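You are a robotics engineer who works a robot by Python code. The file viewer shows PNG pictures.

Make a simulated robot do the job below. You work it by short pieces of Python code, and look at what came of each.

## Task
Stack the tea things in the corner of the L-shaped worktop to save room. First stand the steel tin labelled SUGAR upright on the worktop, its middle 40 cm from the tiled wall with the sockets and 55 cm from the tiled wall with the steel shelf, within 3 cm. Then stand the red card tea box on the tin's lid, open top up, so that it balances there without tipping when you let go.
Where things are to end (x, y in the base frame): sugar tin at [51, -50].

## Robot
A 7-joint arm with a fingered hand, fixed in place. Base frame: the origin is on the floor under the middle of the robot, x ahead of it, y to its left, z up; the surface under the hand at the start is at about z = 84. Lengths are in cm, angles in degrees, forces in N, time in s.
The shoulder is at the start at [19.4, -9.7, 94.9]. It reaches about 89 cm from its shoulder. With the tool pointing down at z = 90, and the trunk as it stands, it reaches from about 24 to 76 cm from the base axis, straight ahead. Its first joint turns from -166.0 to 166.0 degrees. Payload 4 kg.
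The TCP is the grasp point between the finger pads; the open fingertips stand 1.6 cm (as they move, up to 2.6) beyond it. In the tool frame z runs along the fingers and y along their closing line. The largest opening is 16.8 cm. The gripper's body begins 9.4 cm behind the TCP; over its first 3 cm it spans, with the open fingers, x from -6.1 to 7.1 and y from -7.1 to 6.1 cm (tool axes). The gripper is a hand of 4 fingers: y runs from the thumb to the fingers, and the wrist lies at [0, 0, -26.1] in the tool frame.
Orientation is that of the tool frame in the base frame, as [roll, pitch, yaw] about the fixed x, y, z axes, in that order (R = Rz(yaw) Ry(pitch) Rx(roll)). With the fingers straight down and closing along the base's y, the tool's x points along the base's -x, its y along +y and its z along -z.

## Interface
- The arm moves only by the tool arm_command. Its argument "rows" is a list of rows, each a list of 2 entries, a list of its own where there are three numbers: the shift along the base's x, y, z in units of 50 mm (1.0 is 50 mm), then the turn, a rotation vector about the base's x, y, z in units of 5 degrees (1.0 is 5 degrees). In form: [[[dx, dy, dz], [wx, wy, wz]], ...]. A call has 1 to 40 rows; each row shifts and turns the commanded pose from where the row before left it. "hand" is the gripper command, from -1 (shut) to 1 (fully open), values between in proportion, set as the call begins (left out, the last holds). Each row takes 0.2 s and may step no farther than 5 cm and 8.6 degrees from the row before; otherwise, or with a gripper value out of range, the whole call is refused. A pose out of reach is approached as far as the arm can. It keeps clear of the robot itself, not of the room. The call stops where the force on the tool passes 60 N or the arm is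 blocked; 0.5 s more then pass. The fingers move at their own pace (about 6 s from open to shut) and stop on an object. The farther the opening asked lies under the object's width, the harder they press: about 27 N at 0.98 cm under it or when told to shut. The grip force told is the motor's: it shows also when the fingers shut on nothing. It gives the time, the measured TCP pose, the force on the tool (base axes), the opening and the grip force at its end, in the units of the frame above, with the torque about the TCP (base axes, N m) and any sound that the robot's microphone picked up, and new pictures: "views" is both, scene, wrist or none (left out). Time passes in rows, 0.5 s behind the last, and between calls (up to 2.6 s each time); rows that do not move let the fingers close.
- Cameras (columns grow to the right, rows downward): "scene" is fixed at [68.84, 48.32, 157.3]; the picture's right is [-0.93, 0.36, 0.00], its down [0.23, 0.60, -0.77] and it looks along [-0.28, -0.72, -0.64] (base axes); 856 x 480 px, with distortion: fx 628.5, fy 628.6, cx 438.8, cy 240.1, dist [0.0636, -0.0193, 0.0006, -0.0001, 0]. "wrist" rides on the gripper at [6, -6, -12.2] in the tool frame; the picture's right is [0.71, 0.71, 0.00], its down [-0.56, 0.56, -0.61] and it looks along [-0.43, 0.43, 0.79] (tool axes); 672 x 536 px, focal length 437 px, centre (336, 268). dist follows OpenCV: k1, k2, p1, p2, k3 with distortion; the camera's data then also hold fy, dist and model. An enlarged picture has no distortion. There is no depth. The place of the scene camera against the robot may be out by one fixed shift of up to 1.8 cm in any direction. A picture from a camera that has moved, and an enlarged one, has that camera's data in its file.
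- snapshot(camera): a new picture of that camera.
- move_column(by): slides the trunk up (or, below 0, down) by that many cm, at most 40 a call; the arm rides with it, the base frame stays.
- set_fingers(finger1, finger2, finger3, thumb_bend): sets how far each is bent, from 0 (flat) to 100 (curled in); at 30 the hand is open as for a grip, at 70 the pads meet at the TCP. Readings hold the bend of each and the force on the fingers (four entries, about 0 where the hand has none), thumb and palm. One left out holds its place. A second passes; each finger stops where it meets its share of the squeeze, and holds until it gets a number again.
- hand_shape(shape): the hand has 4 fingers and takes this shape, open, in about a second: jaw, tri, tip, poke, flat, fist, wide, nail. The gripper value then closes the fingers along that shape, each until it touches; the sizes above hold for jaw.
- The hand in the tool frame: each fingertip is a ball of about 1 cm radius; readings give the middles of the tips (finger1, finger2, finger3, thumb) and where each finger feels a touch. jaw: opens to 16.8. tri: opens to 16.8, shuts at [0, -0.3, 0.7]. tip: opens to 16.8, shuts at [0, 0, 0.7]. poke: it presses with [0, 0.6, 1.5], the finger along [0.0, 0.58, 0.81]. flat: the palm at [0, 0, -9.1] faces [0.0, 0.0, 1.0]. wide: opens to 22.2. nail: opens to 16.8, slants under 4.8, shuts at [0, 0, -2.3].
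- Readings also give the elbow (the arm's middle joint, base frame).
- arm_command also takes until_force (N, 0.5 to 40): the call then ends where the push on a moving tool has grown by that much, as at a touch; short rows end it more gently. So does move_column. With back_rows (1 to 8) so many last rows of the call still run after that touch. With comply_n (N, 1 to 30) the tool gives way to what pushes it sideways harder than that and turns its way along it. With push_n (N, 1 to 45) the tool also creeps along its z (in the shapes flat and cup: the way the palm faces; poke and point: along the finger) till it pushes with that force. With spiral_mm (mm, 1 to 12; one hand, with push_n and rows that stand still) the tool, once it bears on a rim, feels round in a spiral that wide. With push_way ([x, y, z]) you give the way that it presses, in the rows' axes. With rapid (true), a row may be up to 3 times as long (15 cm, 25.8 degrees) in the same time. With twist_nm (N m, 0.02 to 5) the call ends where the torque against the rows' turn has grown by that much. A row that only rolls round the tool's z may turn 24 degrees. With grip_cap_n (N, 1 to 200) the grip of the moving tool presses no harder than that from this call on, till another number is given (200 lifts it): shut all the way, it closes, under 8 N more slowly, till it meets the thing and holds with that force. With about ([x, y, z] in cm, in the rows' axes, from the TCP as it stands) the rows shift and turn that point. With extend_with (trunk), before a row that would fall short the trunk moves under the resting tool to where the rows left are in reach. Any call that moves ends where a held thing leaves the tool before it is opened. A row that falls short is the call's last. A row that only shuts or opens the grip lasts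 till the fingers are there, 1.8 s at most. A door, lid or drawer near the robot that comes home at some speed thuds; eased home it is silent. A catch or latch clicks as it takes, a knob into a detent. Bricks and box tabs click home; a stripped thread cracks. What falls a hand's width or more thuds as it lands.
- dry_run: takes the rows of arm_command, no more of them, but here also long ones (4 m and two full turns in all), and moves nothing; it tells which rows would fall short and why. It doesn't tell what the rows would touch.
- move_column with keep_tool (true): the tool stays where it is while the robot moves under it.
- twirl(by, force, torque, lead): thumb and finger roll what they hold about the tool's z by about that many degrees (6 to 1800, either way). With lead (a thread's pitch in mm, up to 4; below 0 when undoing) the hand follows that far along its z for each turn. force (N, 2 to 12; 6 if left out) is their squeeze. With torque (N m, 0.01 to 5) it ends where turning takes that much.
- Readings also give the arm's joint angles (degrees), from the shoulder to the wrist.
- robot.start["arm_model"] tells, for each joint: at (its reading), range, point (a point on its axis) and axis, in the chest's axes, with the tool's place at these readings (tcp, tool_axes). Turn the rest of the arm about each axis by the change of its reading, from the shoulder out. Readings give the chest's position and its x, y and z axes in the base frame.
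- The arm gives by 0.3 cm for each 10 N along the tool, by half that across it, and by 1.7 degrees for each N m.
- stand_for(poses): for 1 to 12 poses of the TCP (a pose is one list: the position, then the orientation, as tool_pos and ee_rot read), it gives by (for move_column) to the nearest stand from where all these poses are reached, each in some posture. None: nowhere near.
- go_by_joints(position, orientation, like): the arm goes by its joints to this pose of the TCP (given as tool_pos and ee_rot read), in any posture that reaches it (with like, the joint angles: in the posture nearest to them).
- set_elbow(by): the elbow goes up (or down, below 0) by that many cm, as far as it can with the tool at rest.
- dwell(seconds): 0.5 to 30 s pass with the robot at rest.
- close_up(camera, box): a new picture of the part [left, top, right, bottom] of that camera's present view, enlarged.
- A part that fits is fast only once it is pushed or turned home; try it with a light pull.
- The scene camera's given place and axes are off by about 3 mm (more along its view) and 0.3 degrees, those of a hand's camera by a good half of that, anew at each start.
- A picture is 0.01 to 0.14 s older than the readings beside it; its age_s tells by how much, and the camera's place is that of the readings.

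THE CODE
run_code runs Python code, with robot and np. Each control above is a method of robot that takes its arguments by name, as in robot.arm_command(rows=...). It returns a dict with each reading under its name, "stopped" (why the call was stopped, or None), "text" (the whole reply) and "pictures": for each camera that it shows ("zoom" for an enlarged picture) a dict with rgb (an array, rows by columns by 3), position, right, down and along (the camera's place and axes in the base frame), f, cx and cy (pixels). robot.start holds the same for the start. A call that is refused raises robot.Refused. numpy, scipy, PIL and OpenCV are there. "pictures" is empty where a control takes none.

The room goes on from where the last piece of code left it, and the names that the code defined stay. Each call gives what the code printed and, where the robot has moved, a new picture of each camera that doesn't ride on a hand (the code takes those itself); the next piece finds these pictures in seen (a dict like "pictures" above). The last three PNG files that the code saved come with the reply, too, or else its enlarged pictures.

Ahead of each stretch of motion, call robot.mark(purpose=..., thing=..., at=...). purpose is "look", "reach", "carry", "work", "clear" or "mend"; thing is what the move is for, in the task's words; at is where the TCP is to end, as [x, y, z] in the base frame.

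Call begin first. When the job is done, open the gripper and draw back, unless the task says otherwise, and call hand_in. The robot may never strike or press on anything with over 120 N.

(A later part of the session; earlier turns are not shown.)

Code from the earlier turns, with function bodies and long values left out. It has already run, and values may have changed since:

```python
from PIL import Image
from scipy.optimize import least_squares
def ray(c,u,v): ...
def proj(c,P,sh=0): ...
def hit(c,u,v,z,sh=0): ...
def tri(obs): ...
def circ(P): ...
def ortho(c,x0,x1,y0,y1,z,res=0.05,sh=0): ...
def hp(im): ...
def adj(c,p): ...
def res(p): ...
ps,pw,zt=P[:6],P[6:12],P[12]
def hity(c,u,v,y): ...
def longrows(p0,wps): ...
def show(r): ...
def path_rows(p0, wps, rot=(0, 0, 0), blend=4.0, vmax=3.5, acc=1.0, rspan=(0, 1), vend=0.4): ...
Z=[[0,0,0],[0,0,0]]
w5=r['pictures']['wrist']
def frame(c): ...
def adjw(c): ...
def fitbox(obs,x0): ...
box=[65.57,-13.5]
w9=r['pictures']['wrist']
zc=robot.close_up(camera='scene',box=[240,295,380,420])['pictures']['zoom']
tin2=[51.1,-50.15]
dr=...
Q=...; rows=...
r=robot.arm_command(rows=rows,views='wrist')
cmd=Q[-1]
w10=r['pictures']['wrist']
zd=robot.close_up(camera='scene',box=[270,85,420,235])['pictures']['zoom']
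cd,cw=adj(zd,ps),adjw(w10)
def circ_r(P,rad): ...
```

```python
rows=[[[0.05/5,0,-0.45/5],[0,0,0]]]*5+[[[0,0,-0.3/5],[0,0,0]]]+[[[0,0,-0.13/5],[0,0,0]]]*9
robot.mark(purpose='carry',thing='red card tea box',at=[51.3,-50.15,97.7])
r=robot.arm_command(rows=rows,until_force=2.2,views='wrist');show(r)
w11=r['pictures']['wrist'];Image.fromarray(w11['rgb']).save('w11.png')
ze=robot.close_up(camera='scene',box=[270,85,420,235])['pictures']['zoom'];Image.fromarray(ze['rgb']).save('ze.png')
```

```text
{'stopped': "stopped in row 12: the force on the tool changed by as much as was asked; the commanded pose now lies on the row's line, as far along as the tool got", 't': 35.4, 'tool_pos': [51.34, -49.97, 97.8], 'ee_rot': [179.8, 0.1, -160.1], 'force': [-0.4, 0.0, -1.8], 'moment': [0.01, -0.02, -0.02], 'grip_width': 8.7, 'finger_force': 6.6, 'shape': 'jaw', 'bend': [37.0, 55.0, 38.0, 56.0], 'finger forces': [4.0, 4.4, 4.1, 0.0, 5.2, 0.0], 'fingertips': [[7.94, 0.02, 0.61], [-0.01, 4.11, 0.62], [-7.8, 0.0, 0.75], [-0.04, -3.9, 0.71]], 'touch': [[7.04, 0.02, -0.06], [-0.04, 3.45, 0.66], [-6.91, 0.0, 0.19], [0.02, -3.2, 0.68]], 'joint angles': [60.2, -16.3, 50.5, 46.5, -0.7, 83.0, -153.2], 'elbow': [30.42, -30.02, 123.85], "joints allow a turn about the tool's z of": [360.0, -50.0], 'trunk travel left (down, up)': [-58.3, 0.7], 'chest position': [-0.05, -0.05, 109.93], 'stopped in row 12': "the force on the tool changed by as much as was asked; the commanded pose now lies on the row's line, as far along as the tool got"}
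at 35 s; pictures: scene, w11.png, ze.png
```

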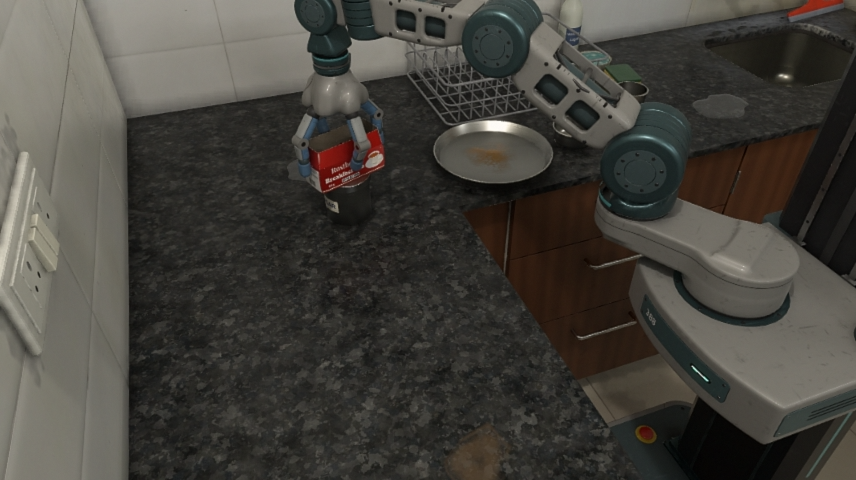

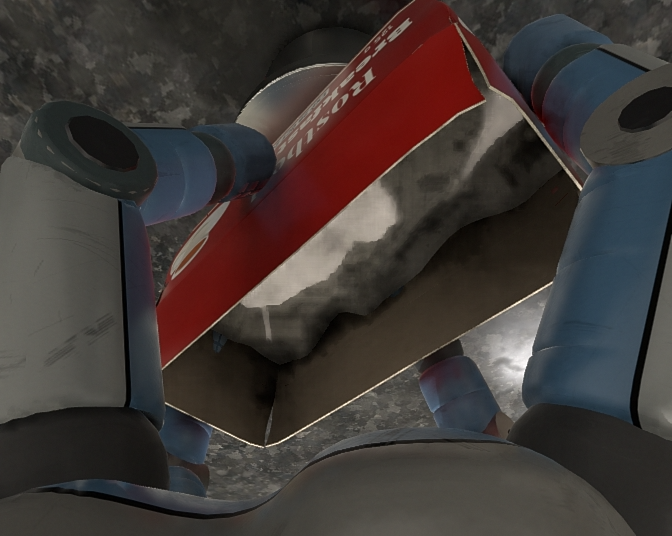

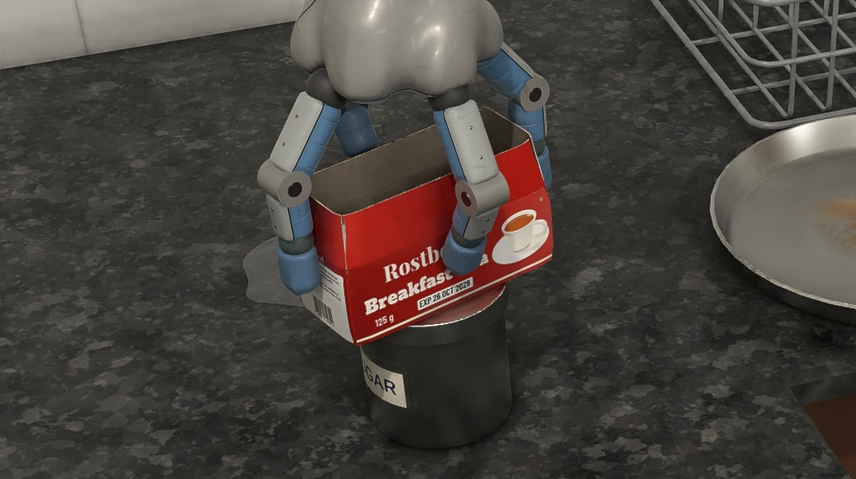

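```python
robot.mark(purpose='clear',thing='red card tea box',at=r['tool_pos'])
r=robot.arm_command(rows=[Z],hand=1);show(r)
r=robot.hand_shape(shape='wide');show(r)
w12=robot.snapshot(camera='wrist')['pictures']['wrist'];Image.fromarray(w12['rgb']).save('w12.png')
ze=robot.close_up(camera='scene',box=[270,85,420,235])['pictures']['zoom'];Image.fromarray(ze['rgb']).save('ze.png')
```

```text
{'stopped': None, 't': 36.8, 'tool_pos': [51.35, -49.98, 97.79], 'ee_rot': [179.8, 0.0, -160.1], 'force': [0.4, 1.0, -0.5], 'mean force': [-0.27, 0.09, -0.13], 'moment': [0.0, 0.01, 0.01], 'grip_width': 16.76, 'finger_force': 0.1, 'shape': 'jaw', 'bend': [30.0, 30.0, 30.0, 30.0], 'finger forces': [0.0, 0.0, 0.0, 0.0, 0.0, 0.1], 'fingertips': [[9.29, -0.02, 0.68], [-0.01, 9.47, 0.56], [-9.28, 0.02, 0.65], [-0.01, -9.3, 0.67]], 'joint angles': [60.2, -16.2, 50.6, 46.4, -0.6, 83.0, -153.3], 'elbow': [30.42, -30.02, 123.85], "joints allow a turn about the tool's z of": [360.0, -50.0], 'trunk travel left (down, up)': [-58.3, 0.7], 'chest position': [-0.06, -0.05, 109.93]}
{'stopped': None, 't': 37.6, 'tool_pos': [51.35, -49.98, 97.79], 'ee_rot': [179.8, 0.0, -160.1], 'force': [0.2, -0.1, -0.2], 'moment': [-0.02, -0.01, -0.03], 'grip_width': 22.22, 'finger_force': 0.0, 'shape': 'wide', 'bend': [8.0, 8.0, 8.0, 5.0], 'finger forces': [0.1, 0.0, 0.0, 0.0, 0.0, 0.0], 'fingertips': [[12.13, -0.04, -1.16], [0.04, 12.16, -1.05], [-12.13, 0.01, -1.15], [0.01, -12.25, -1.1]], 'joint angles': [60.2, -16.2, 50.6, 46.4, -0.6, 83.0, -153.3], 'elbow': [30.42, -30.02, 123.85], 'trunk travel left (down, up)': [-58.3, 0.7], 'chest position': [-0.06, -0.05, 109.93]}
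at 38 s; pictures: scene, w12.png, ze.png
```

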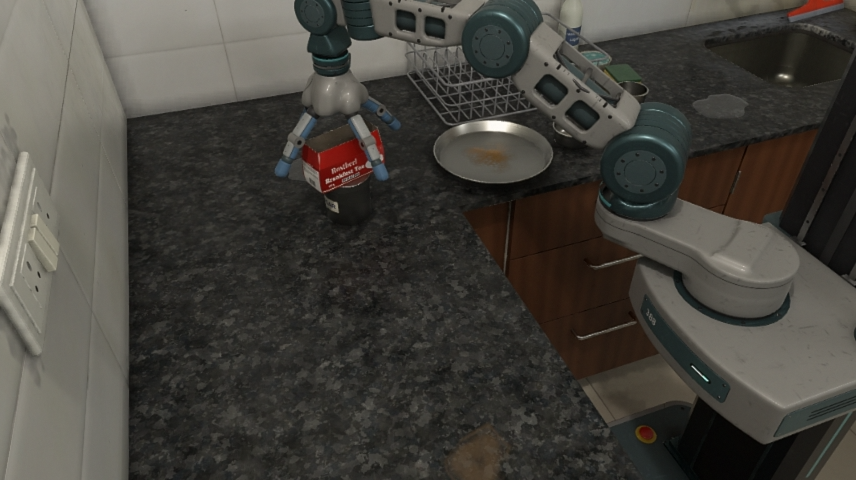

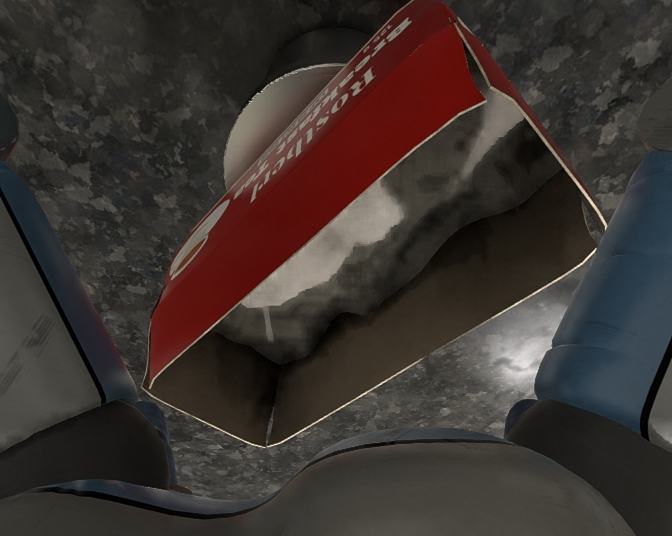

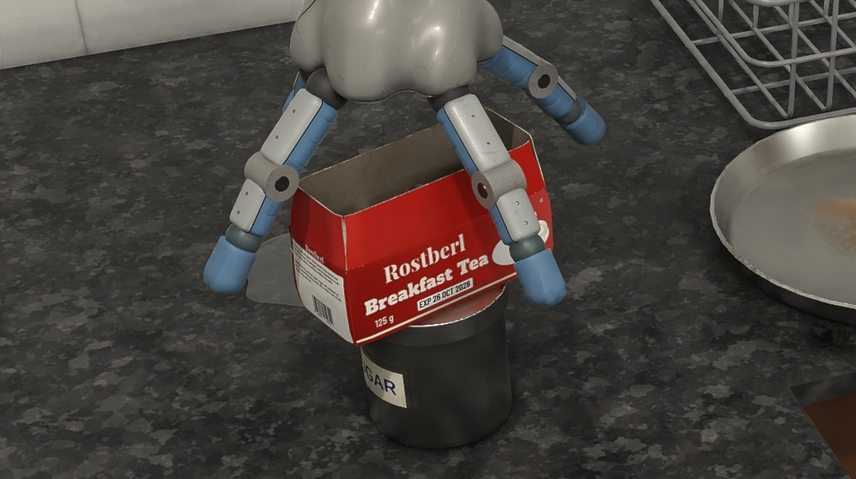

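```python
rows,Q=path_rows(r['tool_pos'],[[50.5,-48.3,104],[47,-40,109],[46,-25,109.5]],blend=[2.5,4],vmax=2.0,acc=0.2,vend=0.3)
dr=robot.dry_run(rows=rows)['text'];print(len(rows),dr)
assert dr.startswith('every')
robot.mark(purpose='clear',thing='red card tea box',at=[46,-25,109.5])
r=robot.arm_command(rows=rows);show(r)
zf=robot.close_up(camera='scene',box=[270,85,420,235])['pictures']['zoom'];Image.fromarray(zf['rgb']).save('zf.png')
```

```text
25 every row is in reach
fingertips at the last pose, as now bent (base frame): [[34.5, -29.2, 110.6], [41.8, -13.7, 110.6], [57.3, -20.9, 110.6], [50.1, -36.5, 110.6]]
{'stopped': None, 't': 43.0, 'tool_pos': [45.95, -25.1, 109.47], 'ee_rot': [179.9, 0.1, -160.1], 'force': [-0.3, 1.8, -0.4], 'moment': [-0.01, 0.01, 0.01], 'grip_width': 22.22, 'finger_force': 0.1, 'shape': 'wide', 'bend': [7.0, 7.0, 7.0, 5.0], 'finger forces': [0.0, 0.0, 0.0, 0.1, 0.0, 0.1], 'fingertips': [[12.23, 0.0, -1.14], [-0.05, 12.16, -1.17], [-12.24, 0.01, -1.15], [0.02, -12.17, -1.15]], 'joint angles': [57.7, -38.0, 1.0, 97.2, -0.4, 81.8, -129.2], 'elbow': [19.02, -15.04, 136.11], "joints allow a turn about the tool's z of": [330.0, -40.0], 'trunk travel left (down, up)': [-58.3, 0.7], 'chest position': [-0.06, -0.03, 109.93]}
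at 43 s; pictures: scene, zf.png
```

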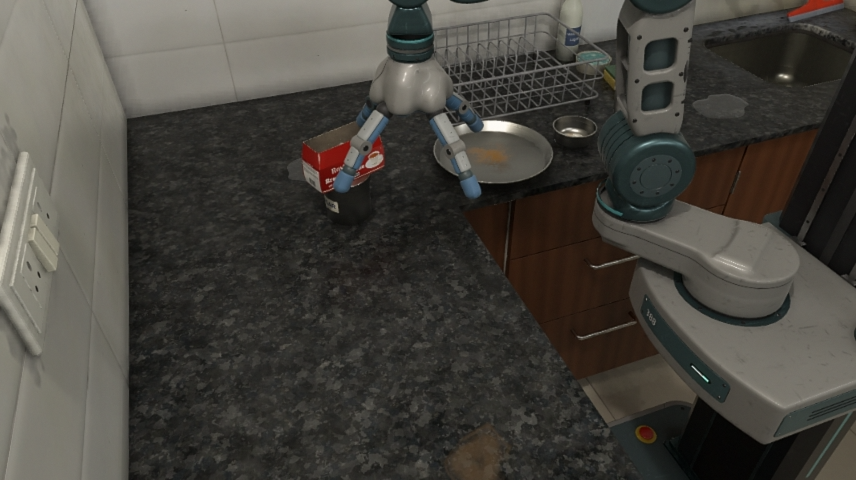

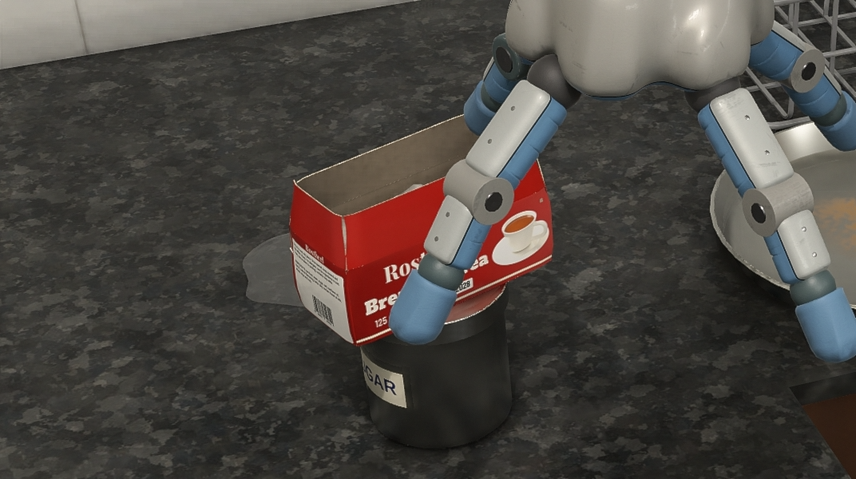

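Request:
hand_in()

```text
Handed in.
```

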